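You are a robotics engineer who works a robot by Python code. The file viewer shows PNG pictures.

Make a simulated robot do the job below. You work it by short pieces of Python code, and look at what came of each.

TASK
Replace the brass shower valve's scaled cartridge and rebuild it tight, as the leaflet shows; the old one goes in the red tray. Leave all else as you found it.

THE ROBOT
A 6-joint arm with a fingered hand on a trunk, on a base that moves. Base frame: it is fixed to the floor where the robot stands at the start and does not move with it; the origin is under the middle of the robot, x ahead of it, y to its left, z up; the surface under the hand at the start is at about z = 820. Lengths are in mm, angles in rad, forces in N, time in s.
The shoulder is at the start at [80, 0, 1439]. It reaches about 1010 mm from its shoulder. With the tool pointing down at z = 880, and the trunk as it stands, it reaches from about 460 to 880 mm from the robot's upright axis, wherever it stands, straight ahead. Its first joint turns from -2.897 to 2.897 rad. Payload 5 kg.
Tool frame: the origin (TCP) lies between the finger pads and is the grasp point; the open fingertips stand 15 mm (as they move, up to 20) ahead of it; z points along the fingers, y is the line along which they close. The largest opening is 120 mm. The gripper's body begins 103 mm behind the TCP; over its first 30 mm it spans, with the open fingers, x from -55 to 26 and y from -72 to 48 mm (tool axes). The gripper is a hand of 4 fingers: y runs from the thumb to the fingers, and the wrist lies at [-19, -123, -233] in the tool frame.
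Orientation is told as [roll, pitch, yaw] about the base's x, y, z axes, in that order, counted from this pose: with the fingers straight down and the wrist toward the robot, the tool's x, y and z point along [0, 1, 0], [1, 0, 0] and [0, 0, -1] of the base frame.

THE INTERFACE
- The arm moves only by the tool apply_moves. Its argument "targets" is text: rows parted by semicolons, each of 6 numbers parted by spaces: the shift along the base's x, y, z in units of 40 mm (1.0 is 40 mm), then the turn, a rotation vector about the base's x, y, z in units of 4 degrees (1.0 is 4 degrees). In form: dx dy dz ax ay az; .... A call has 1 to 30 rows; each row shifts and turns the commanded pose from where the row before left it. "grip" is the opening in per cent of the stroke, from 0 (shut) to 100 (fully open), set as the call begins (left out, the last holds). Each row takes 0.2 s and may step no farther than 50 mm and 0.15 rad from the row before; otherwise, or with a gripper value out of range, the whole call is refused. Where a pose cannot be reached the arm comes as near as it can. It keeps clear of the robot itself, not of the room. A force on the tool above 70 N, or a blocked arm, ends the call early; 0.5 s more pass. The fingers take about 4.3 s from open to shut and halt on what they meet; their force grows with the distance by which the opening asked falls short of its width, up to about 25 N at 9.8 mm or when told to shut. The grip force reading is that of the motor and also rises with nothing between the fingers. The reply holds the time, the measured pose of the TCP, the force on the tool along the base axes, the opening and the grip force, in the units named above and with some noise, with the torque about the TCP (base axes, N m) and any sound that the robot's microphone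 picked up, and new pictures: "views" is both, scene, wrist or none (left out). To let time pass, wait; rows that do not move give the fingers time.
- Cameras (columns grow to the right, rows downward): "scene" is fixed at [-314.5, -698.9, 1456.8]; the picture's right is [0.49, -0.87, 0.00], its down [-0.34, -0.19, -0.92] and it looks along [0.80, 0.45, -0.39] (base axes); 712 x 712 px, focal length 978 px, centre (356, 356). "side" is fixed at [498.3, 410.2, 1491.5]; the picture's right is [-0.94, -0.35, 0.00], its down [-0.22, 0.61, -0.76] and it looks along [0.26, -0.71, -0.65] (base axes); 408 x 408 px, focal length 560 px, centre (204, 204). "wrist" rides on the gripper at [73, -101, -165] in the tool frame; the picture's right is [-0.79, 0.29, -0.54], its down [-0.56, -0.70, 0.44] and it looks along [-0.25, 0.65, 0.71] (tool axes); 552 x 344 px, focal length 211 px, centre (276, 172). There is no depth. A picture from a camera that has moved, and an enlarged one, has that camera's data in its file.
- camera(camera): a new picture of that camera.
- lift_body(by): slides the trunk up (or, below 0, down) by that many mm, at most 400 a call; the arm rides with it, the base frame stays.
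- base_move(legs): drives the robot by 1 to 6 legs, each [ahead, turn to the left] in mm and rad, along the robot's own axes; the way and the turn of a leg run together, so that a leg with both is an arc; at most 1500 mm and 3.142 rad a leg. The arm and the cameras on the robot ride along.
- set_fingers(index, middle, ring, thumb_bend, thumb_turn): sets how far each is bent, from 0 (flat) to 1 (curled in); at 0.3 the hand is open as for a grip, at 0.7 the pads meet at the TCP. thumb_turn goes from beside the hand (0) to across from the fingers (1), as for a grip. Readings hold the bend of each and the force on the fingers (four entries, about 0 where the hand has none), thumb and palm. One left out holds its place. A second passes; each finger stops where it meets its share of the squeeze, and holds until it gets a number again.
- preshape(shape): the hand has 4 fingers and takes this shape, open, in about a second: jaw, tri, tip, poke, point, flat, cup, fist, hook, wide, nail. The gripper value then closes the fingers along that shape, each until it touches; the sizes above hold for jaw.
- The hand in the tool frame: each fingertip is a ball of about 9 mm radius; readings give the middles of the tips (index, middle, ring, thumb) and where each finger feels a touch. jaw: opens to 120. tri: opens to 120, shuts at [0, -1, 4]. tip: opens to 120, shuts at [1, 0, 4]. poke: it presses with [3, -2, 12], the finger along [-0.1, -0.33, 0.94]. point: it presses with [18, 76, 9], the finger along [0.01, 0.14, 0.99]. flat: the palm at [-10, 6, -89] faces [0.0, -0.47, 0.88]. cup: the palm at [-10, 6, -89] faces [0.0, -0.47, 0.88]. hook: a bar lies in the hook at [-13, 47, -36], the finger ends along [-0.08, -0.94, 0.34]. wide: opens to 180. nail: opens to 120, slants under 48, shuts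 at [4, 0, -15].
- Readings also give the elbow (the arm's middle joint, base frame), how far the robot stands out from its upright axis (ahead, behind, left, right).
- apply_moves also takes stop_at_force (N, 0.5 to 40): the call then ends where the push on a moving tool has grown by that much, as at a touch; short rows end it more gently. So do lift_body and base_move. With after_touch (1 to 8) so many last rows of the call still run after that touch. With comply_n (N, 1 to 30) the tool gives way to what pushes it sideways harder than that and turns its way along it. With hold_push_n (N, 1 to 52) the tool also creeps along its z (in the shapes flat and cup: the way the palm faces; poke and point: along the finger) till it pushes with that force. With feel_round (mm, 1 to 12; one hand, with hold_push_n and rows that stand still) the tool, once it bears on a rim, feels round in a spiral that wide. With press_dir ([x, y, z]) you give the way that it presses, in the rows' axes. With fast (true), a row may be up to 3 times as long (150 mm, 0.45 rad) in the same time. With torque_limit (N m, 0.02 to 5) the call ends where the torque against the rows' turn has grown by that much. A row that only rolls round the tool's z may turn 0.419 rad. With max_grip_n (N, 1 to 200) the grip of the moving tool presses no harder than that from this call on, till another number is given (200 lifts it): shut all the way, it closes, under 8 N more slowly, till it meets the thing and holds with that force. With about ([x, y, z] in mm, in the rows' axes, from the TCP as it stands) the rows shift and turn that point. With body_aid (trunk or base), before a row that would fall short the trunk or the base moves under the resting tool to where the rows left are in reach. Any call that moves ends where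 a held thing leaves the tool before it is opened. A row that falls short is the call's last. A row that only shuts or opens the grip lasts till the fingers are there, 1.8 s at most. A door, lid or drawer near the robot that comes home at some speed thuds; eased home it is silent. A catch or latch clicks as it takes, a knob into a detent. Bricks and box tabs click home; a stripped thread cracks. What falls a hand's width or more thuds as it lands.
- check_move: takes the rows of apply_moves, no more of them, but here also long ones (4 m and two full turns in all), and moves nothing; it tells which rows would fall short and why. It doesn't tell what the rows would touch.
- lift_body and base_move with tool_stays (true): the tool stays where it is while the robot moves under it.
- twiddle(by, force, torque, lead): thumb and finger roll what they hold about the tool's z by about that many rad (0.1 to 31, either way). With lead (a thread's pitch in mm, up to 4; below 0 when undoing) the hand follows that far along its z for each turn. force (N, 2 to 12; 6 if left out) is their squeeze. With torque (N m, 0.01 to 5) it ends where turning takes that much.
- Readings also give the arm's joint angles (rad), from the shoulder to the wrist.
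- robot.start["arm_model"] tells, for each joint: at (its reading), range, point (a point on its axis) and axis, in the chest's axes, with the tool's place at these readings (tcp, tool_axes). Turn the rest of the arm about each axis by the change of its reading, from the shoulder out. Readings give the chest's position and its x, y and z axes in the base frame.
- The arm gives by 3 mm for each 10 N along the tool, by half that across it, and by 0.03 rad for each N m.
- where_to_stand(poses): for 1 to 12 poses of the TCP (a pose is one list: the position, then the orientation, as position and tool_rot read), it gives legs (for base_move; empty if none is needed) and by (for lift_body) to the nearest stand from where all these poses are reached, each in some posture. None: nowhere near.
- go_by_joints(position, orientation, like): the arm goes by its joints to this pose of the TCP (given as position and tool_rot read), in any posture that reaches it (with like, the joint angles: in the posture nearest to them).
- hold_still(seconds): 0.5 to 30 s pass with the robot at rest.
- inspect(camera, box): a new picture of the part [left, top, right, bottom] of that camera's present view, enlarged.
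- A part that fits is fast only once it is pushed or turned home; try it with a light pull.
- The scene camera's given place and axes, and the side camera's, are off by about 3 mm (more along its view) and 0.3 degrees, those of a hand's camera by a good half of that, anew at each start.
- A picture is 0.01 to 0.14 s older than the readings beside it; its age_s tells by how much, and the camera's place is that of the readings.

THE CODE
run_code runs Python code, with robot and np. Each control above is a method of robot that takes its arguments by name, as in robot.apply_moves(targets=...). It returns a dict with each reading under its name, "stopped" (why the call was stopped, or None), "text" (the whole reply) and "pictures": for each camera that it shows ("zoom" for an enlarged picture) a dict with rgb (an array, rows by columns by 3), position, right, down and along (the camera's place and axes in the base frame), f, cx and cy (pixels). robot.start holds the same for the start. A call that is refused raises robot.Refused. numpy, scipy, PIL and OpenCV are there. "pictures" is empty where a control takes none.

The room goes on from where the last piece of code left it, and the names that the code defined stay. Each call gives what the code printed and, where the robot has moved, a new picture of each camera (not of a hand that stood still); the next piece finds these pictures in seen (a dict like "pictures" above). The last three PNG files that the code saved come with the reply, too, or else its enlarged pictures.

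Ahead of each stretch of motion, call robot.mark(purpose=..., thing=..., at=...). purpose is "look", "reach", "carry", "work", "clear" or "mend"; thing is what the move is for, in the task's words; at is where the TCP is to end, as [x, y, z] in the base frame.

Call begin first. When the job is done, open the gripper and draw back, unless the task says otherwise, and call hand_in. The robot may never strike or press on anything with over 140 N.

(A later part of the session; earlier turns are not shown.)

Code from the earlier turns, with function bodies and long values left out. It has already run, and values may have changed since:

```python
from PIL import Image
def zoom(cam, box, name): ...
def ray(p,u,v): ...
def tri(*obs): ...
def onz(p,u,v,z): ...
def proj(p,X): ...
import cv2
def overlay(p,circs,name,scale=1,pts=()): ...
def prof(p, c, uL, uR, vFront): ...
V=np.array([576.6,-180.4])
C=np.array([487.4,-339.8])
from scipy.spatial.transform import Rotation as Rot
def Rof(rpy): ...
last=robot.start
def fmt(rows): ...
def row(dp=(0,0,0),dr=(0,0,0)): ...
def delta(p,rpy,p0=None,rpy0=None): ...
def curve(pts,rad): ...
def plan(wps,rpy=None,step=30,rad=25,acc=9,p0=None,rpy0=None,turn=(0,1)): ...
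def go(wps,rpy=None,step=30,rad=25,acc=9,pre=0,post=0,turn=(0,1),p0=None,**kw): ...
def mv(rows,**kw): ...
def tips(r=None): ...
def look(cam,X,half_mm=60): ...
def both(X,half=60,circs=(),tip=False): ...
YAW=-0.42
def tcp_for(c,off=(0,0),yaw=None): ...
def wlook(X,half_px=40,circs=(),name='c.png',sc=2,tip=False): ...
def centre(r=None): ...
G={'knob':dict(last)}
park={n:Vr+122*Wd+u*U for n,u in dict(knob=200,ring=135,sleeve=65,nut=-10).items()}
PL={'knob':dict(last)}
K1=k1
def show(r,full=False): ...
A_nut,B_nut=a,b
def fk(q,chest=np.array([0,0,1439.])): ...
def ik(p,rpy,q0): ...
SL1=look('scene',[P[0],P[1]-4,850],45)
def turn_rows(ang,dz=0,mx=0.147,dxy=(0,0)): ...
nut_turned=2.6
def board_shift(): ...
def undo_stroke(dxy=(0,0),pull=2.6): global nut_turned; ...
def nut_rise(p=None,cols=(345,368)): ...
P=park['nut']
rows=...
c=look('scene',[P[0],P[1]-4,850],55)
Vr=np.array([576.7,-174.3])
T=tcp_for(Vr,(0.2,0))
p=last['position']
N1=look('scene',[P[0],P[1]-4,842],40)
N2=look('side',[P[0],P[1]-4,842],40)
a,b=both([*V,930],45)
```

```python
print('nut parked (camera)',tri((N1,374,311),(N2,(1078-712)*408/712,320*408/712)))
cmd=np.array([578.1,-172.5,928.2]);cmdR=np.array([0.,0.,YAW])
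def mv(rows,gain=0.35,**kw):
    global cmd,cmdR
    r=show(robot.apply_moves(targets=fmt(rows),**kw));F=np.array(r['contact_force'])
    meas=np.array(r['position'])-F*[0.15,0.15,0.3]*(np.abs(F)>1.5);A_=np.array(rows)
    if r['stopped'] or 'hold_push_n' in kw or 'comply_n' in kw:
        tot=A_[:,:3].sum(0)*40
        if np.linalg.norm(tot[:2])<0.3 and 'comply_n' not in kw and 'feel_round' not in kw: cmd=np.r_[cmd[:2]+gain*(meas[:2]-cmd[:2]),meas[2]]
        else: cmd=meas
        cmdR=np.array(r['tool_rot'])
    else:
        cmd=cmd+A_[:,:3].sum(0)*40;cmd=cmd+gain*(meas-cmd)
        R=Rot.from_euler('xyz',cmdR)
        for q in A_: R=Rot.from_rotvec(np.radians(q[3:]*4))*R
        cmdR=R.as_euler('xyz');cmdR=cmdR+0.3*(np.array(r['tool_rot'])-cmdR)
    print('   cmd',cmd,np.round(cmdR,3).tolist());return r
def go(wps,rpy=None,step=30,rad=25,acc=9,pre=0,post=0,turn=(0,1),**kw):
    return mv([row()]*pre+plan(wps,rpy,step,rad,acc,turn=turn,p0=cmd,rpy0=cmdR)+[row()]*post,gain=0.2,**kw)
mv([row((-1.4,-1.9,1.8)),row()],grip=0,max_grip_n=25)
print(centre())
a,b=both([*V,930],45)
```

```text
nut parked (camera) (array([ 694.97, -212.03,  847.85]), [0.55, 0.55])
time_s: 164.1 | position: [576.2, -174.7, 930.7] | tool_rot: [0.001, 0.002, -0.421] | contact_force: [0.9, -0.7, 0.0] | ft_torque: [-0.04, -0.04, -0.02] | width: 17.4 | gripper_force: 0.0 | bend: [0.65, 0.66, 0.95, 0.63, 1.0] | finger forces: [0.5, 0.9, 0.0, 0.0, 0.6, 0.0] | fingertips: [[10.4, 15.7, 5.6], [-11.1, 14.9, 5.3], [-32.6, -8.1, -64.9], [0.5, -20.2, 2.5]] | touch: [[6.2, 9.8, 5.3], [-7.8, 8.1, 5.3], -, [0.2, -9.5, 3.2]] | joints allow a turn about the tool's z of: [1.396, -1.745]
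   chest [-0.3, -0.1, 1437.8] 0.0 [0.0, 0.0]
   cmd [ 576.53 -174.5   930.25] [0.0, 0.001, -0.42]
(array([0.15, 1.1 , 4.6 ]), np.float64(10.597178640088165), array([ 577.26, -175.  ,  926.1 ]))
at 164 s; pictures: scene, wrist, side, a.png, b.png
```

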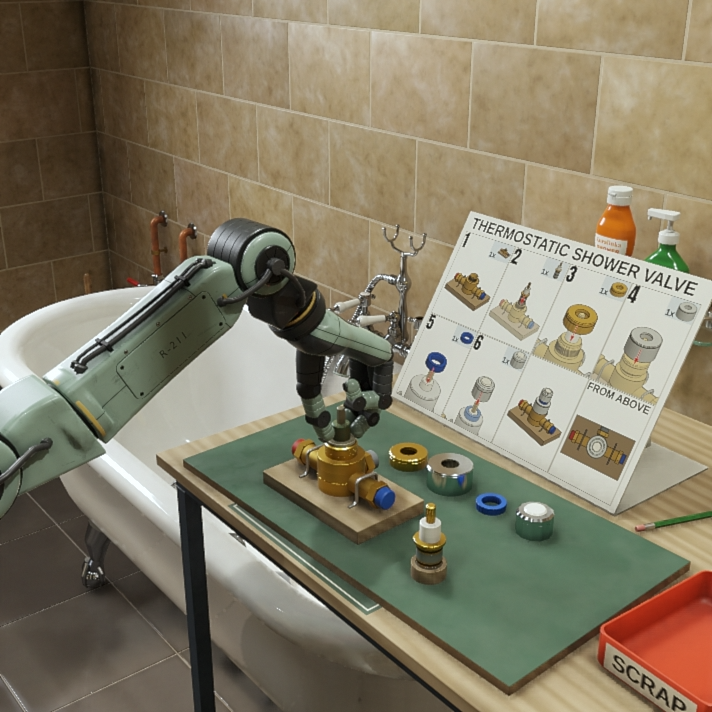

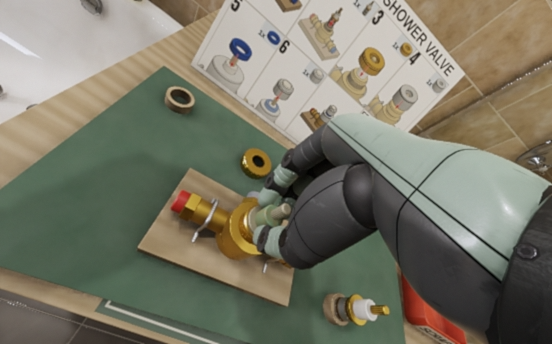

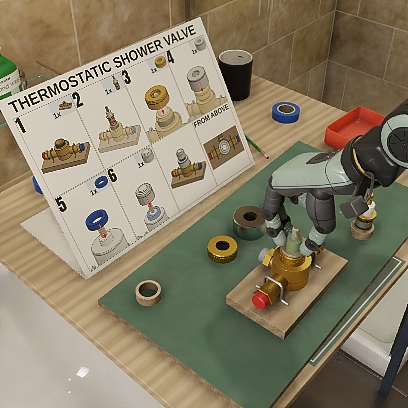

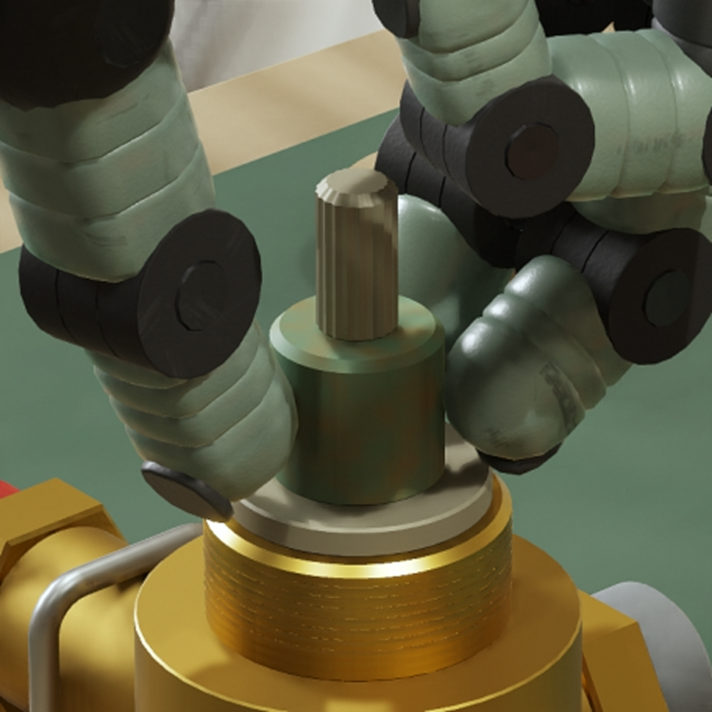

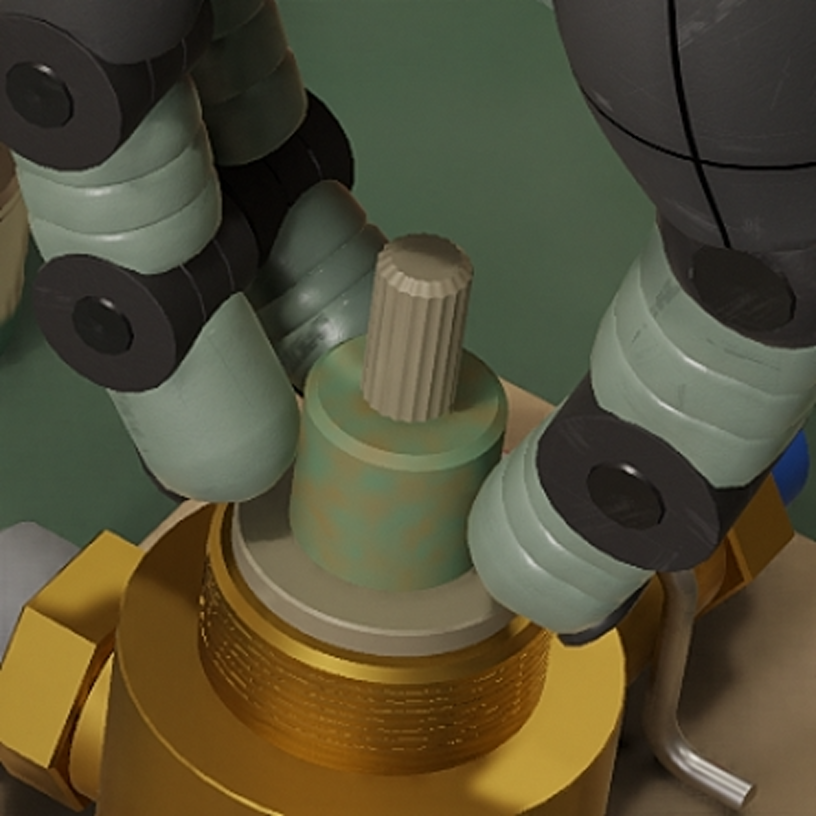

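```python
mv([row()]*4,grip=0,max_grip_n=25)
G['old']=dict(last)
if last['gripper_force']>15:
    robot.mark(purpose='work',thing='scaled cartridge: pull it out',at=[*Vr,985])
    mv([row((0,0,3))]*4+[row((0,0,5))]*8,stop_at_force=28)
a,b=both([*V,950],65)
```

```text
time_s: 165.4 | position: [576.0, -174.5, 930.4] | tool_rot: [0.001, 0.002, -0.421] | contact_force: [-1.2, -0.3, 0.1] | mean force: [-0.11, -0.2, -0.1] | ft_torque: [-0.05, -0.04, 0.01] | width: 13.0 | gripper_force: 17.4 | bend: [0.67, 0.67, 1.0, 0.64, 1.0] | finger forces: [7.1, 7.2, 0.0, 0.0, 15.5, 0.0] | fingertips: [[11.0, 14.6, 5.4], [-12.4, 13.0, 5.2], [-33.2, -7.2, -76.2], [0.8, -16.9, 2.9]] | touch: [[7.2, 9.2, 5.4], [-6.7, 8.9, 5.3], -, [-0.4, -10.5, 3.1]] | joints allow a turn about the tool's z of: [1.396, -1.745]
   chest [-0.3, -0.2, 1437.8] 0.0 [0.0, 0.0]
   cmd [ 576.34 -174.5   930.3 ] [0.001, 0.001, -0.421]
time_s: 168.2 | position: [574.7, -174.6, 982.0] | tool_rot: [0.001, 0.002, -0.421] | contact_force: [0.9, 0.2, -1.1] | ft_torque: [0.03, 0.0, -0.01] | width: 12.8 | gripper_force: 24.9 | bend: [0.67, 0.68, 1.0, 0.64, 1.0] | finger forces: [11.2, 9.2, 0.1, 0.0, 21.5, 0.0] | fingertips: [[11.6, 14.2, 3.3], [-12.8, 12.9, 3.7], [-33.6, -5.2, -78.5], [0.3, -16.4, 3.0]] | touch: [[7.4, 9.5, 3.9], [-8.2, 8.7, 5.1], -, [-1.1, -9.3, 2.7]] | joints allow a turn about the tool's z of: [1.222, -1.396] | heard: pop
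   chest [-0.1, -0.2, 1437.8] 0.0001 [0.0001, 0.0]
   cmd [ 575.77 -174.54  982.19] [0.001, 0.001, -0.421]
at 168 s; pictures: scene, wrist, side, a.png, b.png
```

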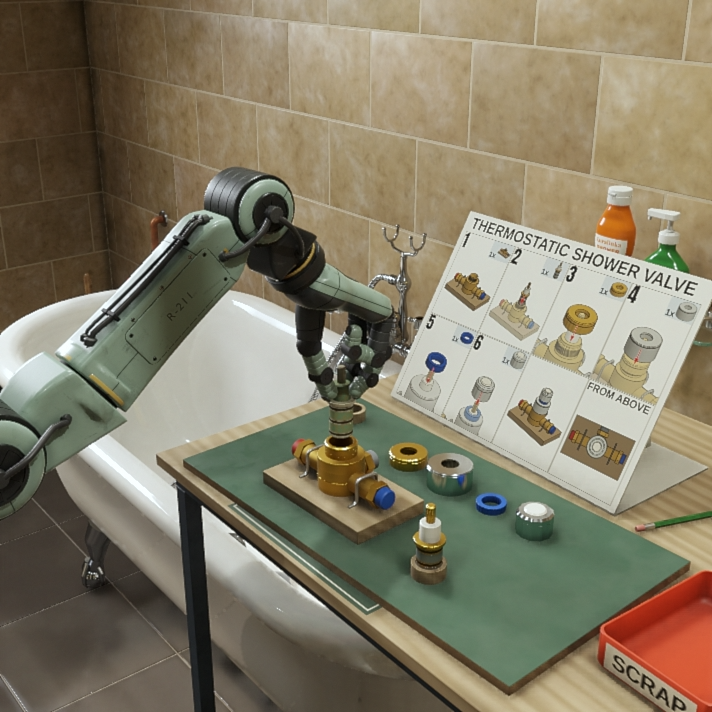

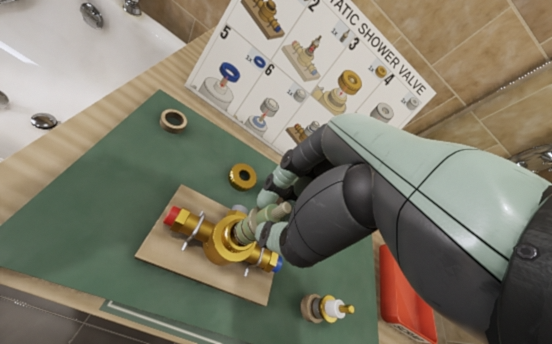

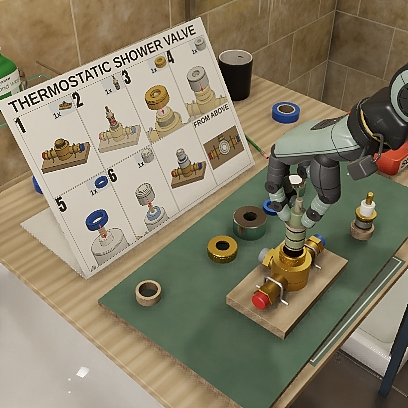

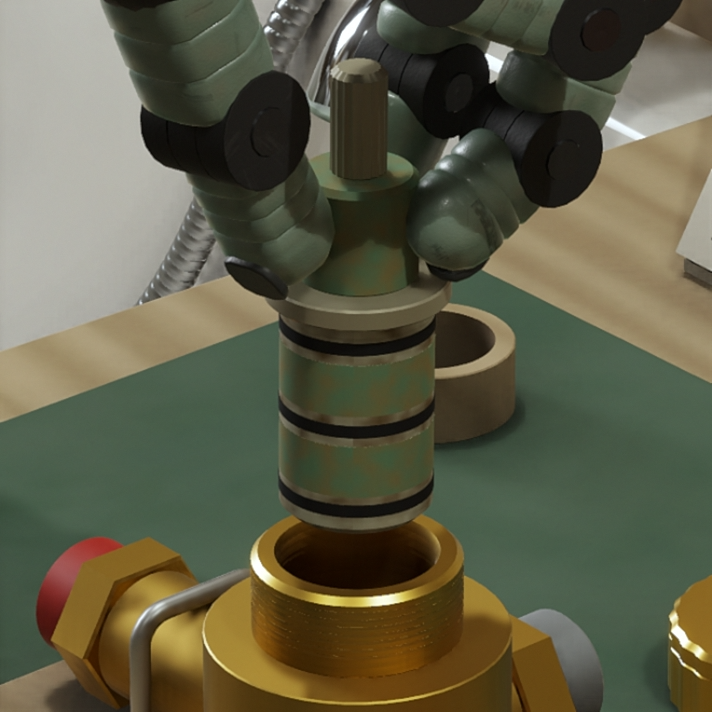

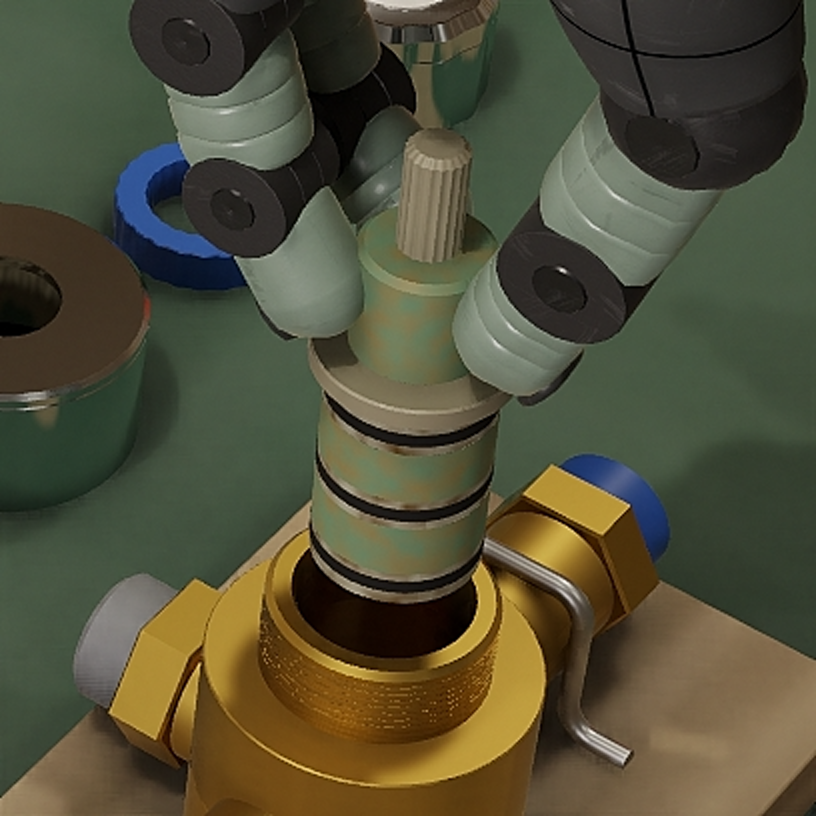

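```python
A_out,B_out=a,b
TR=np.array([503.,-617.])
robot.mark(purpose='carry',thing='scaled cartridge, to the red tray',at=[*TR,885])
go([[cmd[0],cmd[1],1003],[*TR,1000],[*TR,893]],[0,0,-0.85],step=44,rad=[14,80],acc=11,turn=(0.05,0.85),max_grip_n=18)
if not last['stopped']: mv([row((0,0,-2))]*8,stop_at_force=2.5)
a,b=both([TR[0],TR[1]-4,860],90)
A_bore=look('scene',[*V,925],45);B_bore=look('side',[*V,925],45)
Image.fromarray(np.hstack([A_bore['rgb'],cv2.resize(B_bore['rgb'],(712,712))])).save('c.png')
```

```text
time_s: 171.8 | position: [502.3, -619.6, 891.8] | tool_rot: [-0.001, 0.001, -0.85] | contact_force: [0.8, 0.0, -2.1] | ft_torque: [0.03, -0.01, -0.02] | width: 12.8 | gripper_force: 17.9 | bend: [0.67, 0.68, 1.0, 0.65, 1.0] | finger forces: [9.7, 9.4, 0.0, 0.0, 15.9, 0.0] | fingertips: [[11.6, 14.2, 3.3], [-11.7, 12.7, 4.7], [-33.6, -5.2, -78.5], [-0.1, -16.9, 2.8]] | touch: [[7.7, 8.9, 4.4], [-6.7, 9.3, 4.5], -, [0.1, -9.8, 2.8]] | joints allow a turn about the tool's z of: [1.047, -0.524]
   chest [-0.0, -0.5, 1437.8] 0.0 [0.0002, -0.0003]
   cmd [ 502.86 -617.52  892.89] [-0.0, 0.0, -0.85]
time_s: 173.4 | position: [502.5, -618.5, 887.0] | tool_rot: [-0.001, -0.001, -0.85] | contact_force: [-0.2, -0.1, 0.3] | ft_torque: [-0.02, 0.01, 0.01] | width: 12.8 | gripper_force: 17.5 | bend: [0.67, 0.68, 1.0, 0.64, 1.0] | finger forces: [10.6, 10.1, 0.1, 0.0, 16.0, 0.0] | fingertips: [[11.6, 14.2, 3.3], [-11.7, 12.7, 4.7], [-33.6, -5.2, -78.5], [1.0, -16.7, 3.1]] | touch: [[7.7, 9.1, 3.6], [-6.9, 8.9, 5.2], -, [0.0, -9.9, 2.8]] | joints allow a turn about the tool's z of: [1.047, -0.524] | stopped in row 6: the force on the tool changed by as much as was asked; the commanded pose now lies on the row's line, as far along as the tool got
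   chest [-0.4, -0.2, 1437.8] 0.0 [-0.0001, -0.0001]
   cmd [ 502.73 -617.86  887.  ] [-0.001, -0.001, -0.85]
at 173 s; pictures: scene, wrist, side, a.png, b.png, c.png
```

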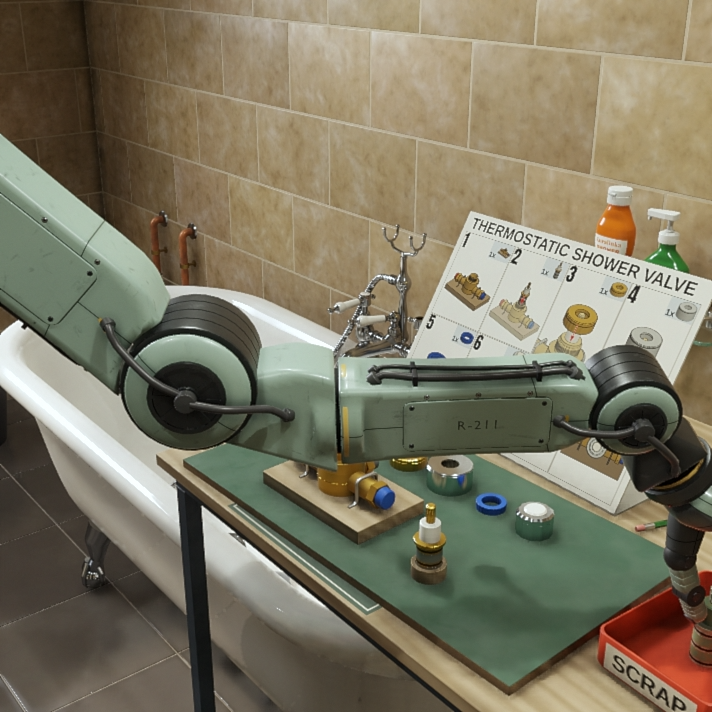

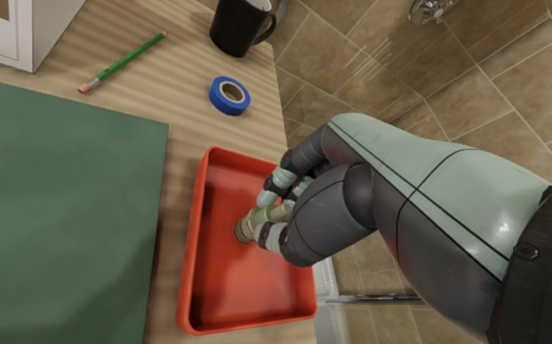

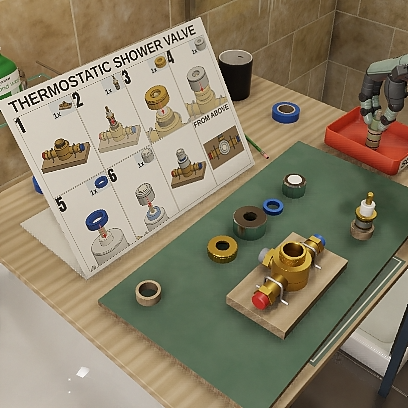

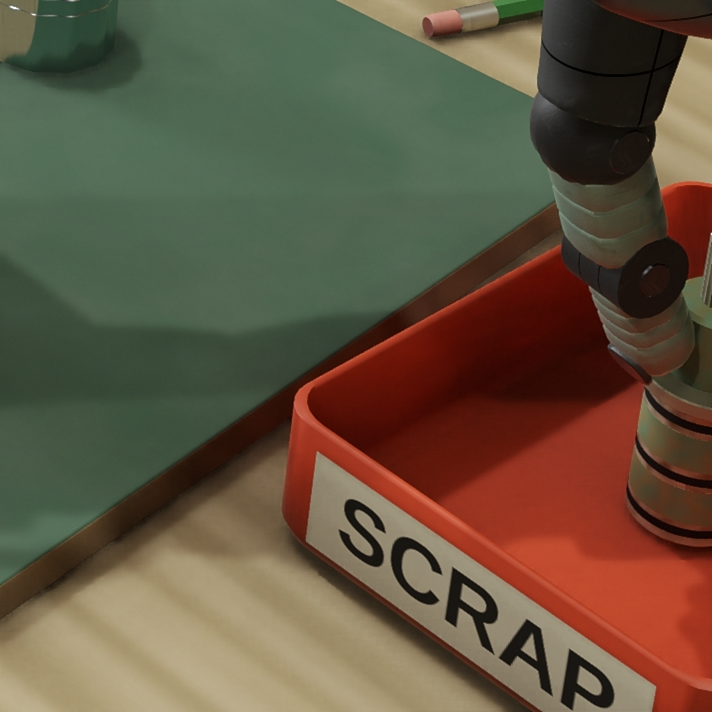

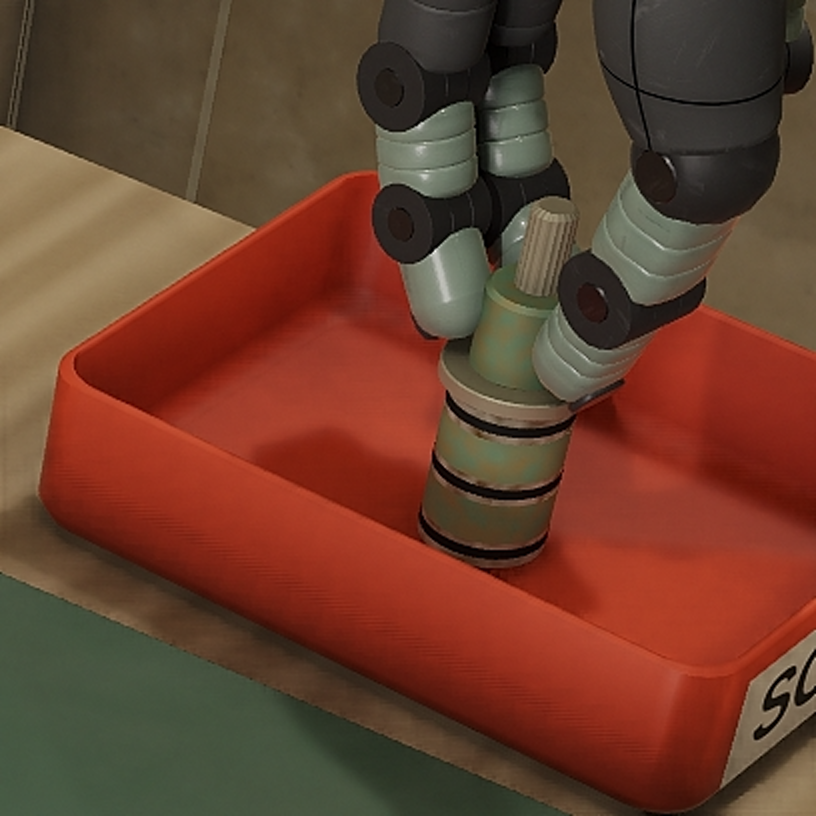

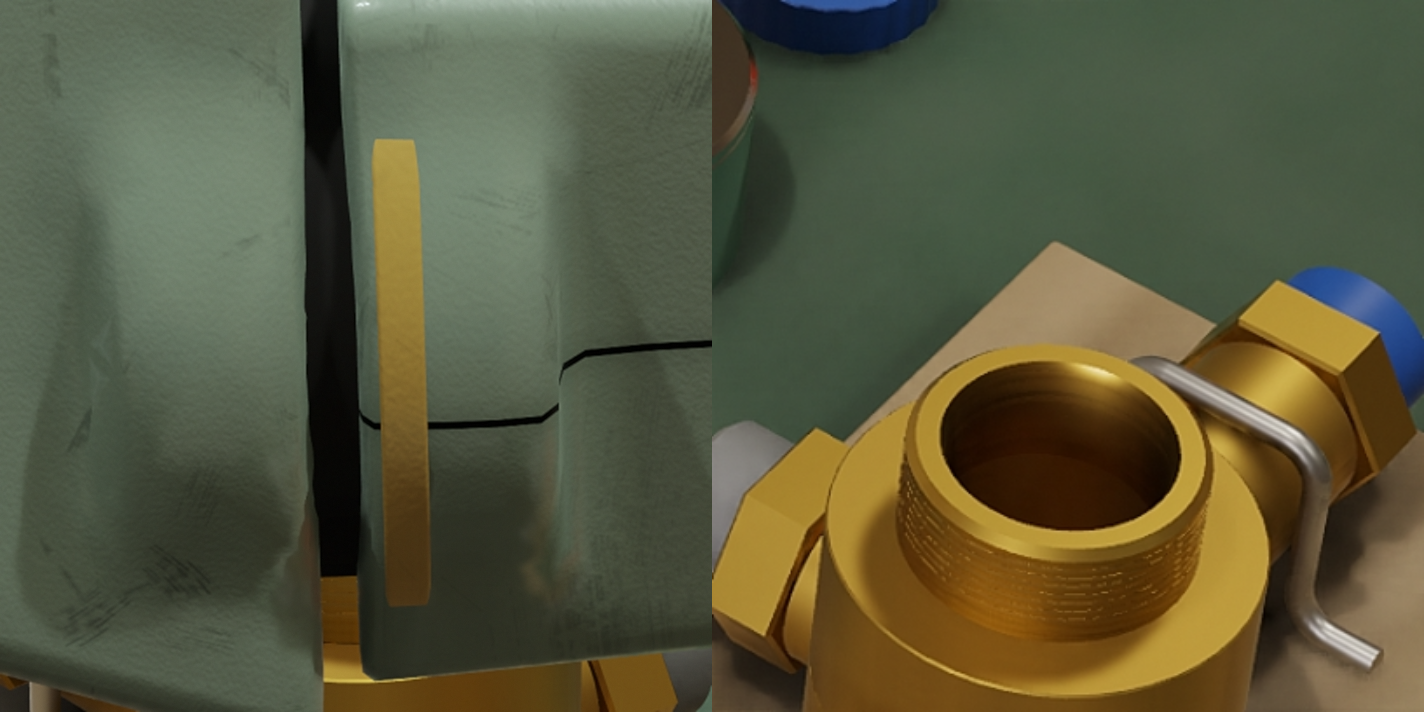

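```python
K2=look('side',[*park['knob'],850],40);SL2=look('side',[park['sleeve'][0],park['sleeve'][1]-4,850],45)
robot.mark(purpose='clear',thing='scaled cartridge',at=[*TR,935])
mv([row()],grip=32)
Cr=np.array([487.6,-334.0]);T=tcp_for(Cr,(0.2,0.6))
robot.mark(purpose='reach',thing='new cartridge',at=[*T,894.5])
go([[cmd[0],cmd[1],968],[*T,972],[*T,894.5]],[0,0,YAW],step=36,rad=[35,32],acc=8,turn=(0.15,0.8),post=1)
a,b=both([*C,885],50)
Image.fromarray(np.hstack([cv2.resize(K2['rgb'],(712,712)),cv2.resize(SL2['rgb'],(712,712))])).save('c.png')
```

```text
time_s: 174.8 | position: [502.6, -618.5, 886.7] | tool_rot: [-0.001, -0.001, -0.85] | contact_force: [-0.5, -0.1, 0.6] | mean force: [-0.04, 0.04, 0.41] | ft_torque: [-0.03, -0.01, -0.03] | width: 39.5 | gripper_force: 0.1 | bend: [0.57, 0.57, 0.96, 0.56, 1.0] | finger forces: [0.1, 0.0, 0.0, 0.1, 0.0, 0.0] | fingertips: [[11.1, 28.3, 5.3], [-11.6, 28.1, 4.0], [-32.8, -8.5, -66.9], [0.0, -29.3, 3.1]] | joints allow a turn about the tool's z of: [1.047, -0.524]
   chest [-0.3, -0.4, 1437.8] 0.0 [0.0, -0.0002]
   cmd [ 502.69 -618.09  886.89] [-0.001, -0.001, -0.85]
time_s: 178.4 | position: [487.5, -333.5, 893.9] | tool_rot: [-0.005, 0.003, -0.421] | contact_force: [0.0, -0.6, 0.3] | ft_torque: [0.01, 0.04, -0.03] | width: 40.1 | gripper_force: 0.1 | bend: [0.57, 0.57, 0.95, 0.56, 1.0] | finger forces: [0.0, 0.0, 0.0, 0.0, 0.0, 0.0] | fingertips: [[11.1, 28.3, 5.3], [-11.6, 28.1, 4.0], [-33.4, -7.4, -65.8], [0.0, -29.3, 3.1]] | joints allow a turn about the tool's z of: [1.92, -1.571]
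   chest [-0.2, -0.4, 1437.8] 0.0 [0.0001, -0.0002]
   cmd [ 487.08 -333.85  894.38] [-0.002, 0.001, -0.42]
at 178 s; pictures: scene, wrist, side, a.png, b.png, c.png
```

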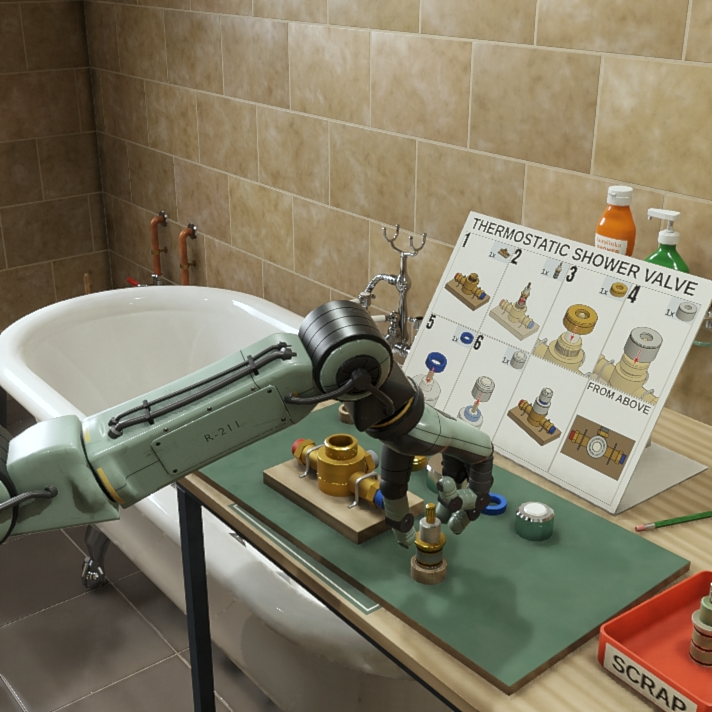

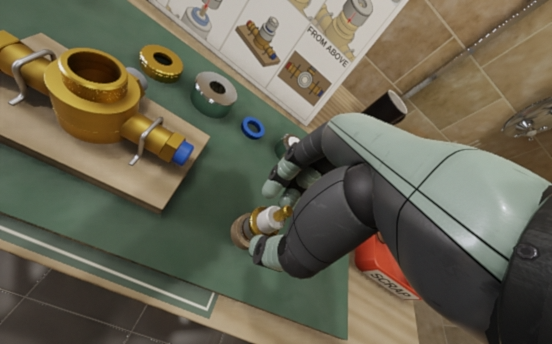

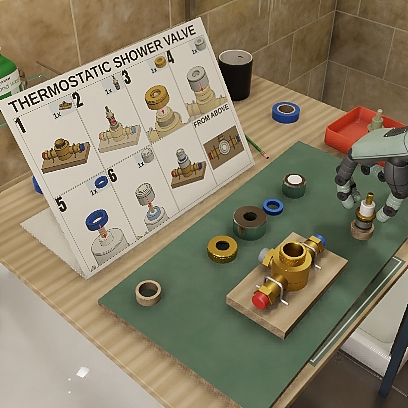

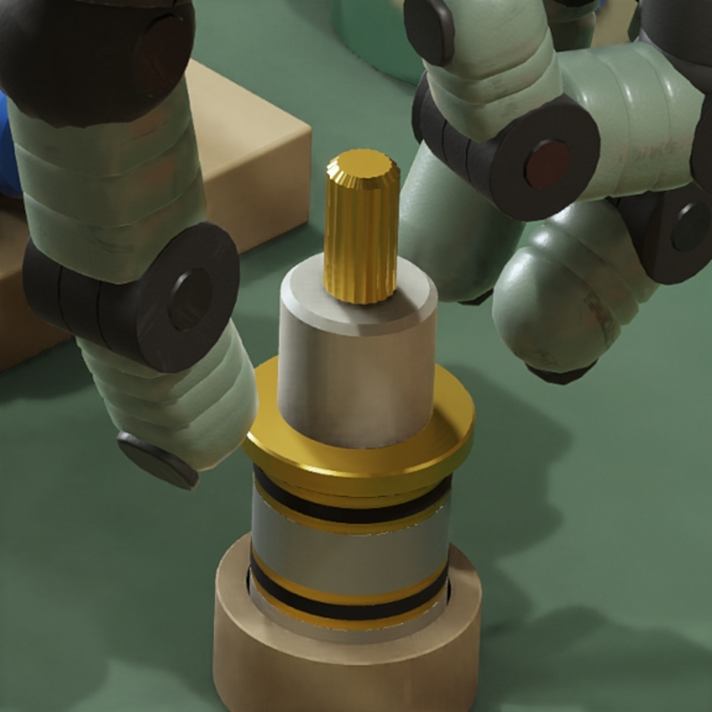

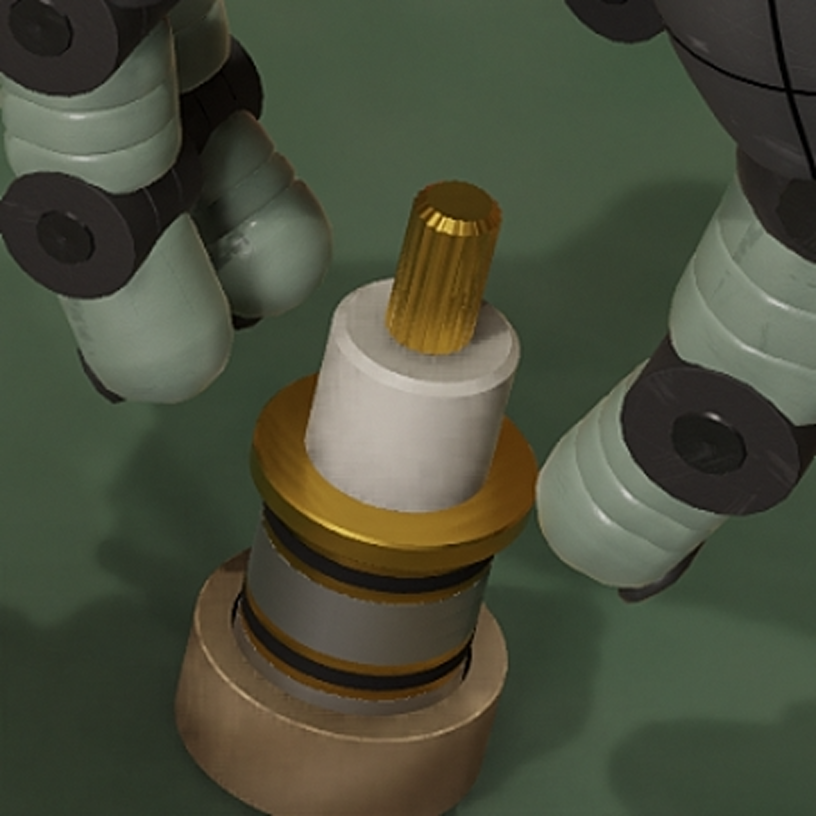

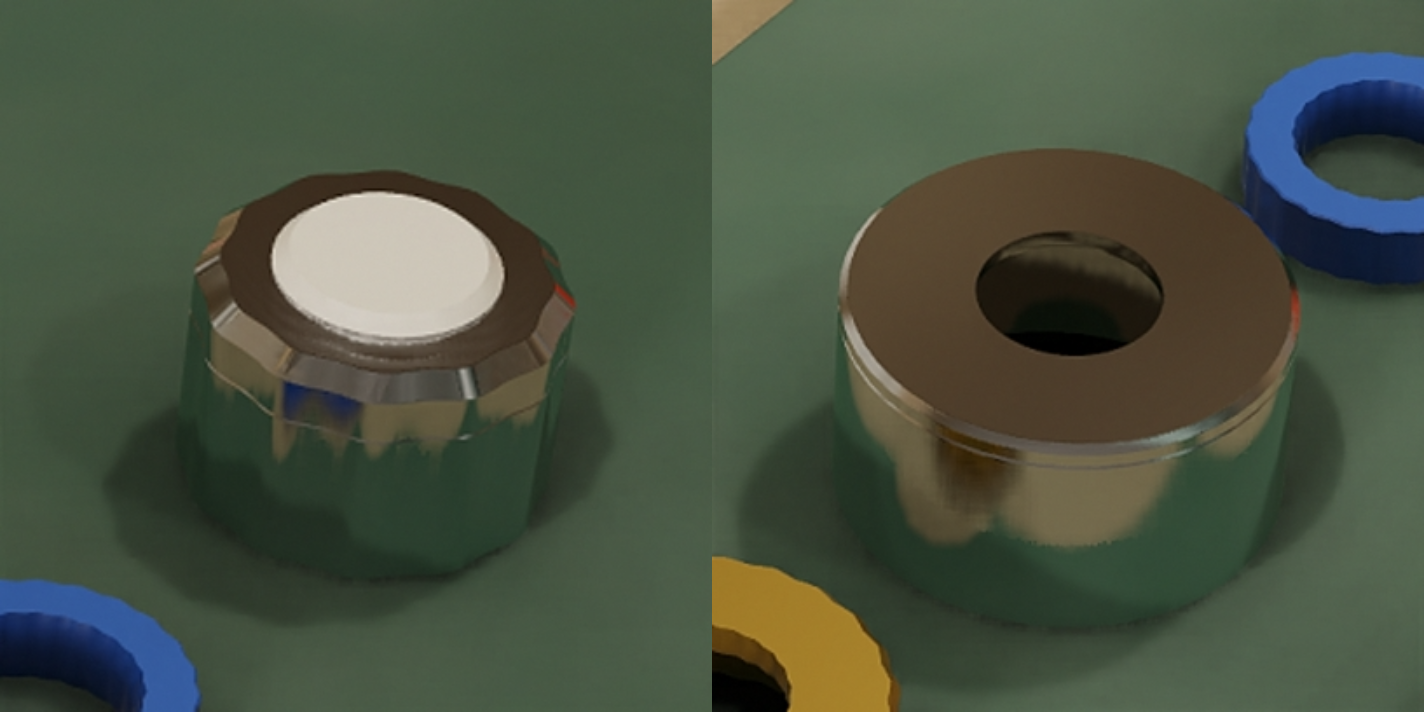

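```python
s=408/712
print('knob parked (camera)',tri((K1,398,290),(K2,388*s,256*s)),'sleeve',tri((SL1,369,284),(SL2,(1070-712)*s,293*s)))
A_bore=look('scene',[*V,925],45)
mv([row()],grip=0,max_grip_n=22)
print(centre());G['new']=dict(last)
a,b=both([*C,885],50)
Image.fromarray(A_bore['rgb']).save('c.png')
```

```text
knob parked (camera) (array([ 622.13, -409.1 ,  860.86]), [0.14, 0.14]) sleeve (array([ 669.85, -281.92,  860.68]), [0.44, 0.44])
time_s: 180.5 | position: [487.4, -333.6, 894.1] | tool_rot: [-0.005, 0.003, -0.421] | contact_force: [0.9, -0.8, -0.6] | mean force: [-0.27, -0.09, 0.21] | ft_torque: [0.0, 0.02, -0.02] | width: 13.2 | gripper_force: 16.5 | bend: [0.68, 0.67, 0.98, 0.64, 1.0] | finger forces: [6.0, 7.8, 0.1, 0.1, 13.0, 0.0] | fingertips: [[12.4, 12.2, 5.5], [-10.8, 13.3, 3.3], [-33.1, -7.8, -72.5], [1.9, -18.2, 3.8]] | touch: [[7.1, 6.7, 4.9], [-7.7, 9.2, 4.1], -, [0.1, -11.4, 3.4]] | joints allow a turn about the tool's z of: [1.92, -1.571]
   chest [-0.2, -0.3, 1437.8] 0.0 [0.0001, -0.0001]
   cmd [ 487.19 -333.76  894.28] [-0.003, 0.002, -0.421]
(array([-1.69, -0.3 ,  4.13]), np.float64(11.241486624529252), array([ 486.41, -335.04,  889.98]))
at 181 s; pictures: scene, wrist, side, a.png, b.png, c.png
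```

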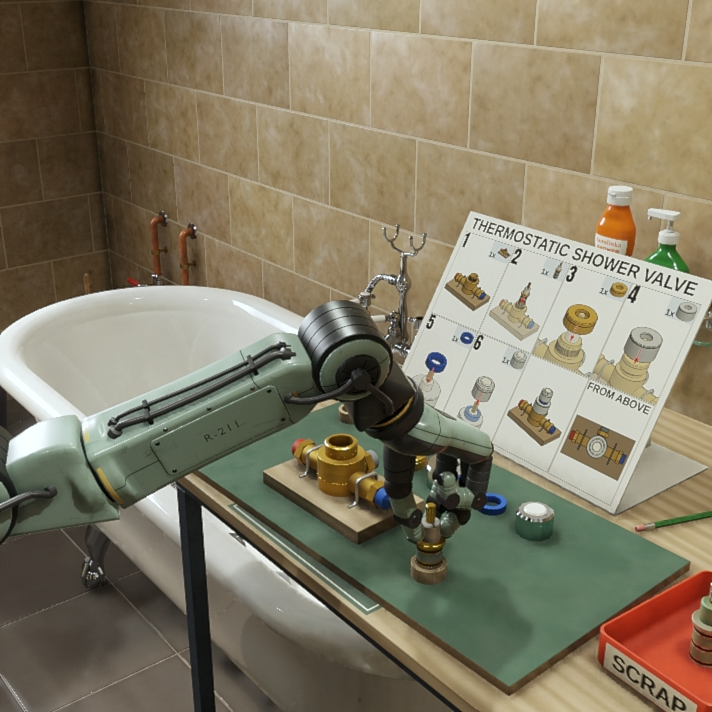

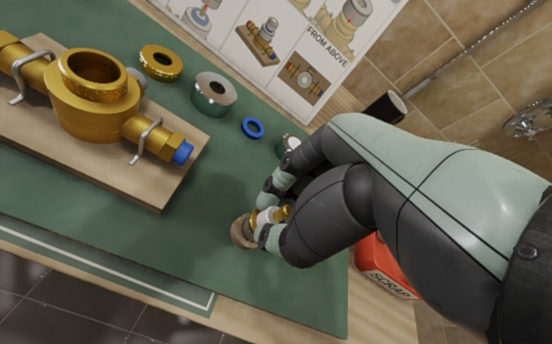

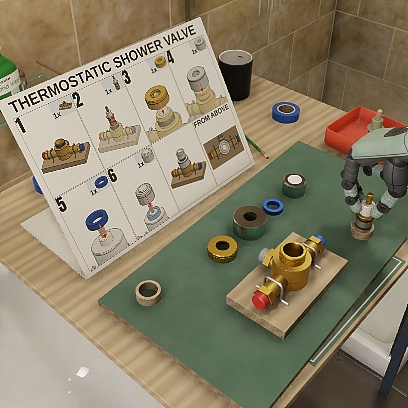

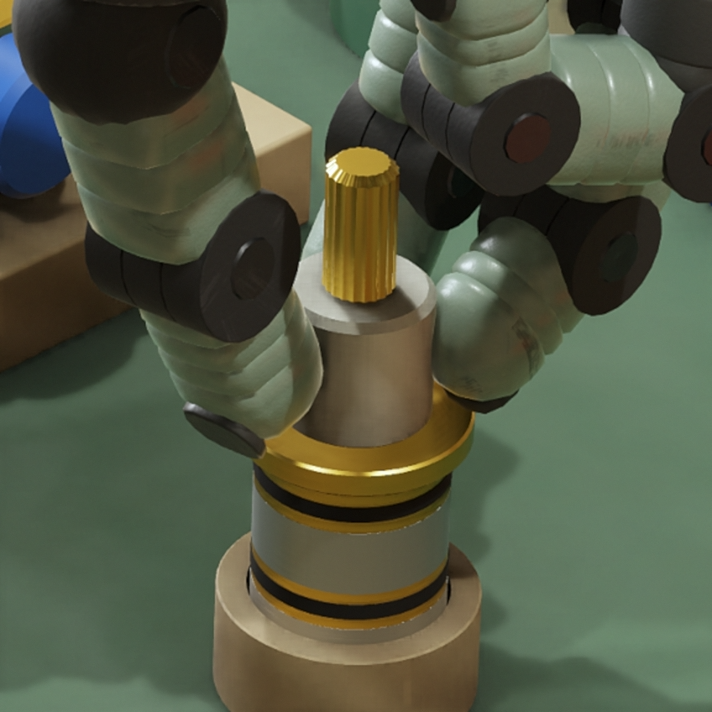

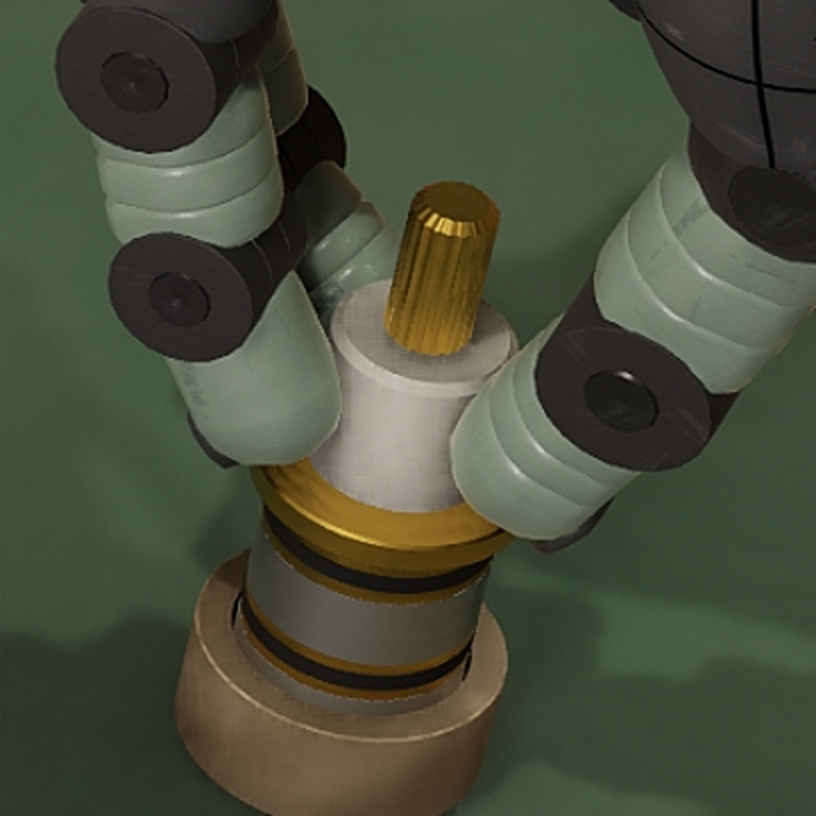

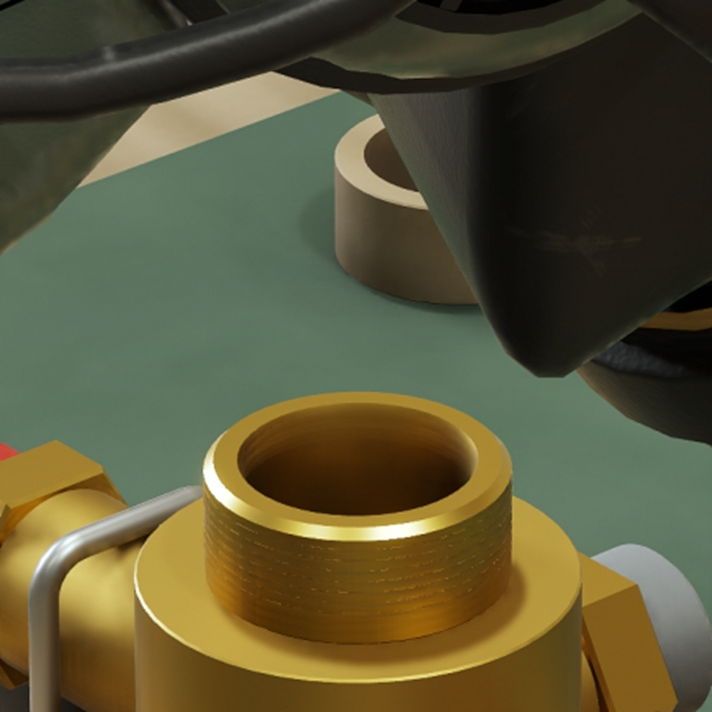

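```python
T=tcp_for(Vr,(-0.2,0.4))
robot.mark(purpose='carry',thing='new cartridge, to the valve body',at=[*T,931])
rows=[row((0,0,z)) for z in (2,5,9)]
rows+=plan([[cmd[0],cmd[1],1000],[*T,1000],[*T,980]],[0,0,YAW],step=32,rad=[60,17],acc=8,p0=cmd+(0,0,16),rpy0=cmdR)+[row()]
mv(rows)
a,b=both([*V,945],60)
```

```text
time_s: 184.1 | position: [577.0, -173.5, 978.8] | tool_rot: [0.002, -0.003, -0.423] | contact_force: [1.2, -1.1, -1.8] | ft_torque: [0.0, 0.0, -0.03] | width: 12.6 | gripper_force: 21.9 | bend: [0.68, 0.67, 1.0, 0.64, 1.0] | finger forces: [9.3, 11.3, 0.0, 0.0, 18.9, 0.0] | fingertips: [[11.3, 12.5, 3.9], [-11.5, 13.9, 4.4], [-33.7, -5.7, -76.8], [1.0, -16.9, 2.9]] | touch: [[5.6, 7.5, 4.5], [-7.9, 9.1, 4.8], -, [0.0, -10.1, 3.0]] | joints allow a turn about the tool's z of: [1.222, -1.571]
   chest [-0.0, -0.2, 1437.8] 0.0 [0.0002, 0.0]
   cmd [ 576.62 -173.8   979.77] [0.001, -0.001, -0.421]
at 184 s; pictures: scene, wrist, side, a.png, b.png
```

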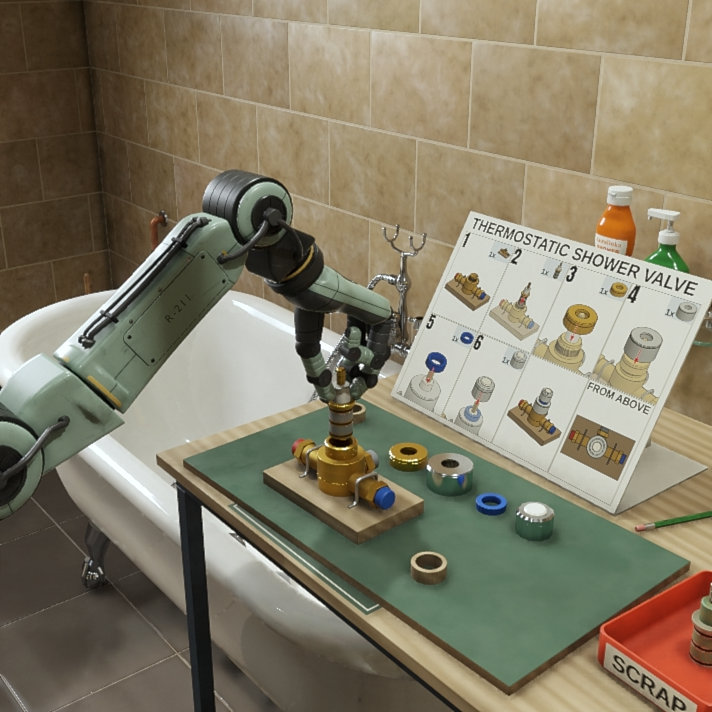

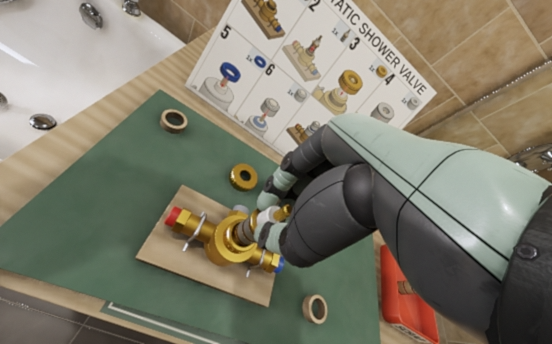

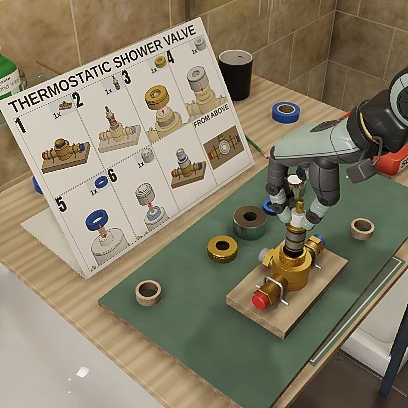

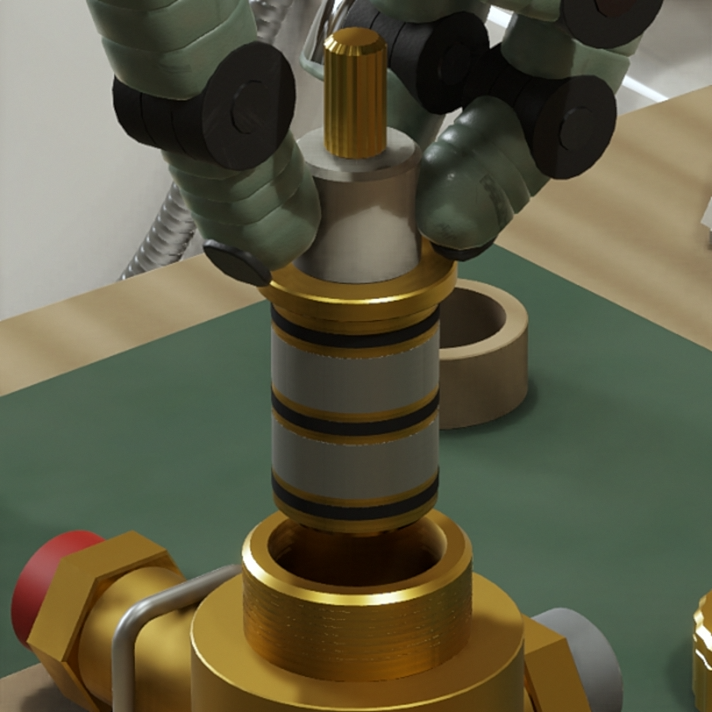

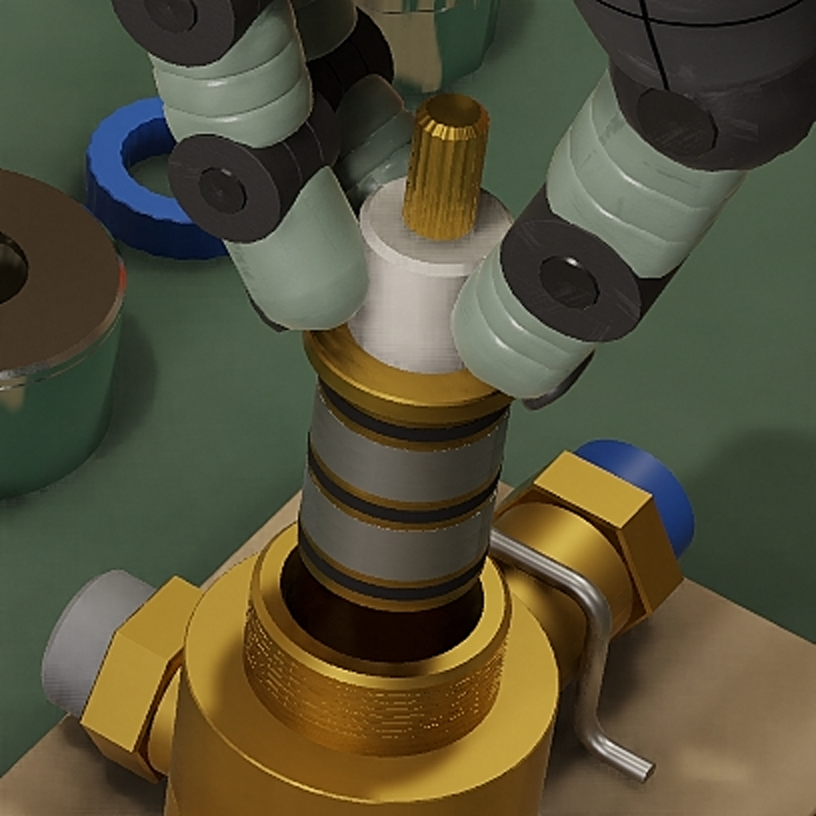

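```python
bore=tri((a,357,539),(b,382.5/2,592/2));low=tri((a,355,477),(b,393/2,532/2));top=tri((a,355,38),(b,454/2,110/2))
print(bore,low,top)
print(tri((A_bore,357.5,459),(B_bore,(1060-712)*s,445*s)))
Vc=bore[0][:2]
overlay(a,[(*Vc,bore[0][2],15.1),(*Vc,low[0][2],14.2),(*Vc,top[0][2],4.3),(*Vc,961.5,17.1)],'a.png')
overlay(b,[(*Vc,bore[0][2],15.1),(*Vc,low[0][2],14.2),(*Vc,top[0][2],4.3),(*Vc,961.5,17.1)],'b.png',2)
```

```text
(array([ 576.52, -179.63,  909.86]), [0.92, 0.92]) (array([ 576.13, -179.79,  922.13]), [0.66, 0.66]) (array([ 576.23, -180.43, 1003.59]), [0.54, 0.54])
(array([ 576.47, -180.06,  909.28]), [0.49, 0.49])
at 184 s; pictures: a.png, b.png
```

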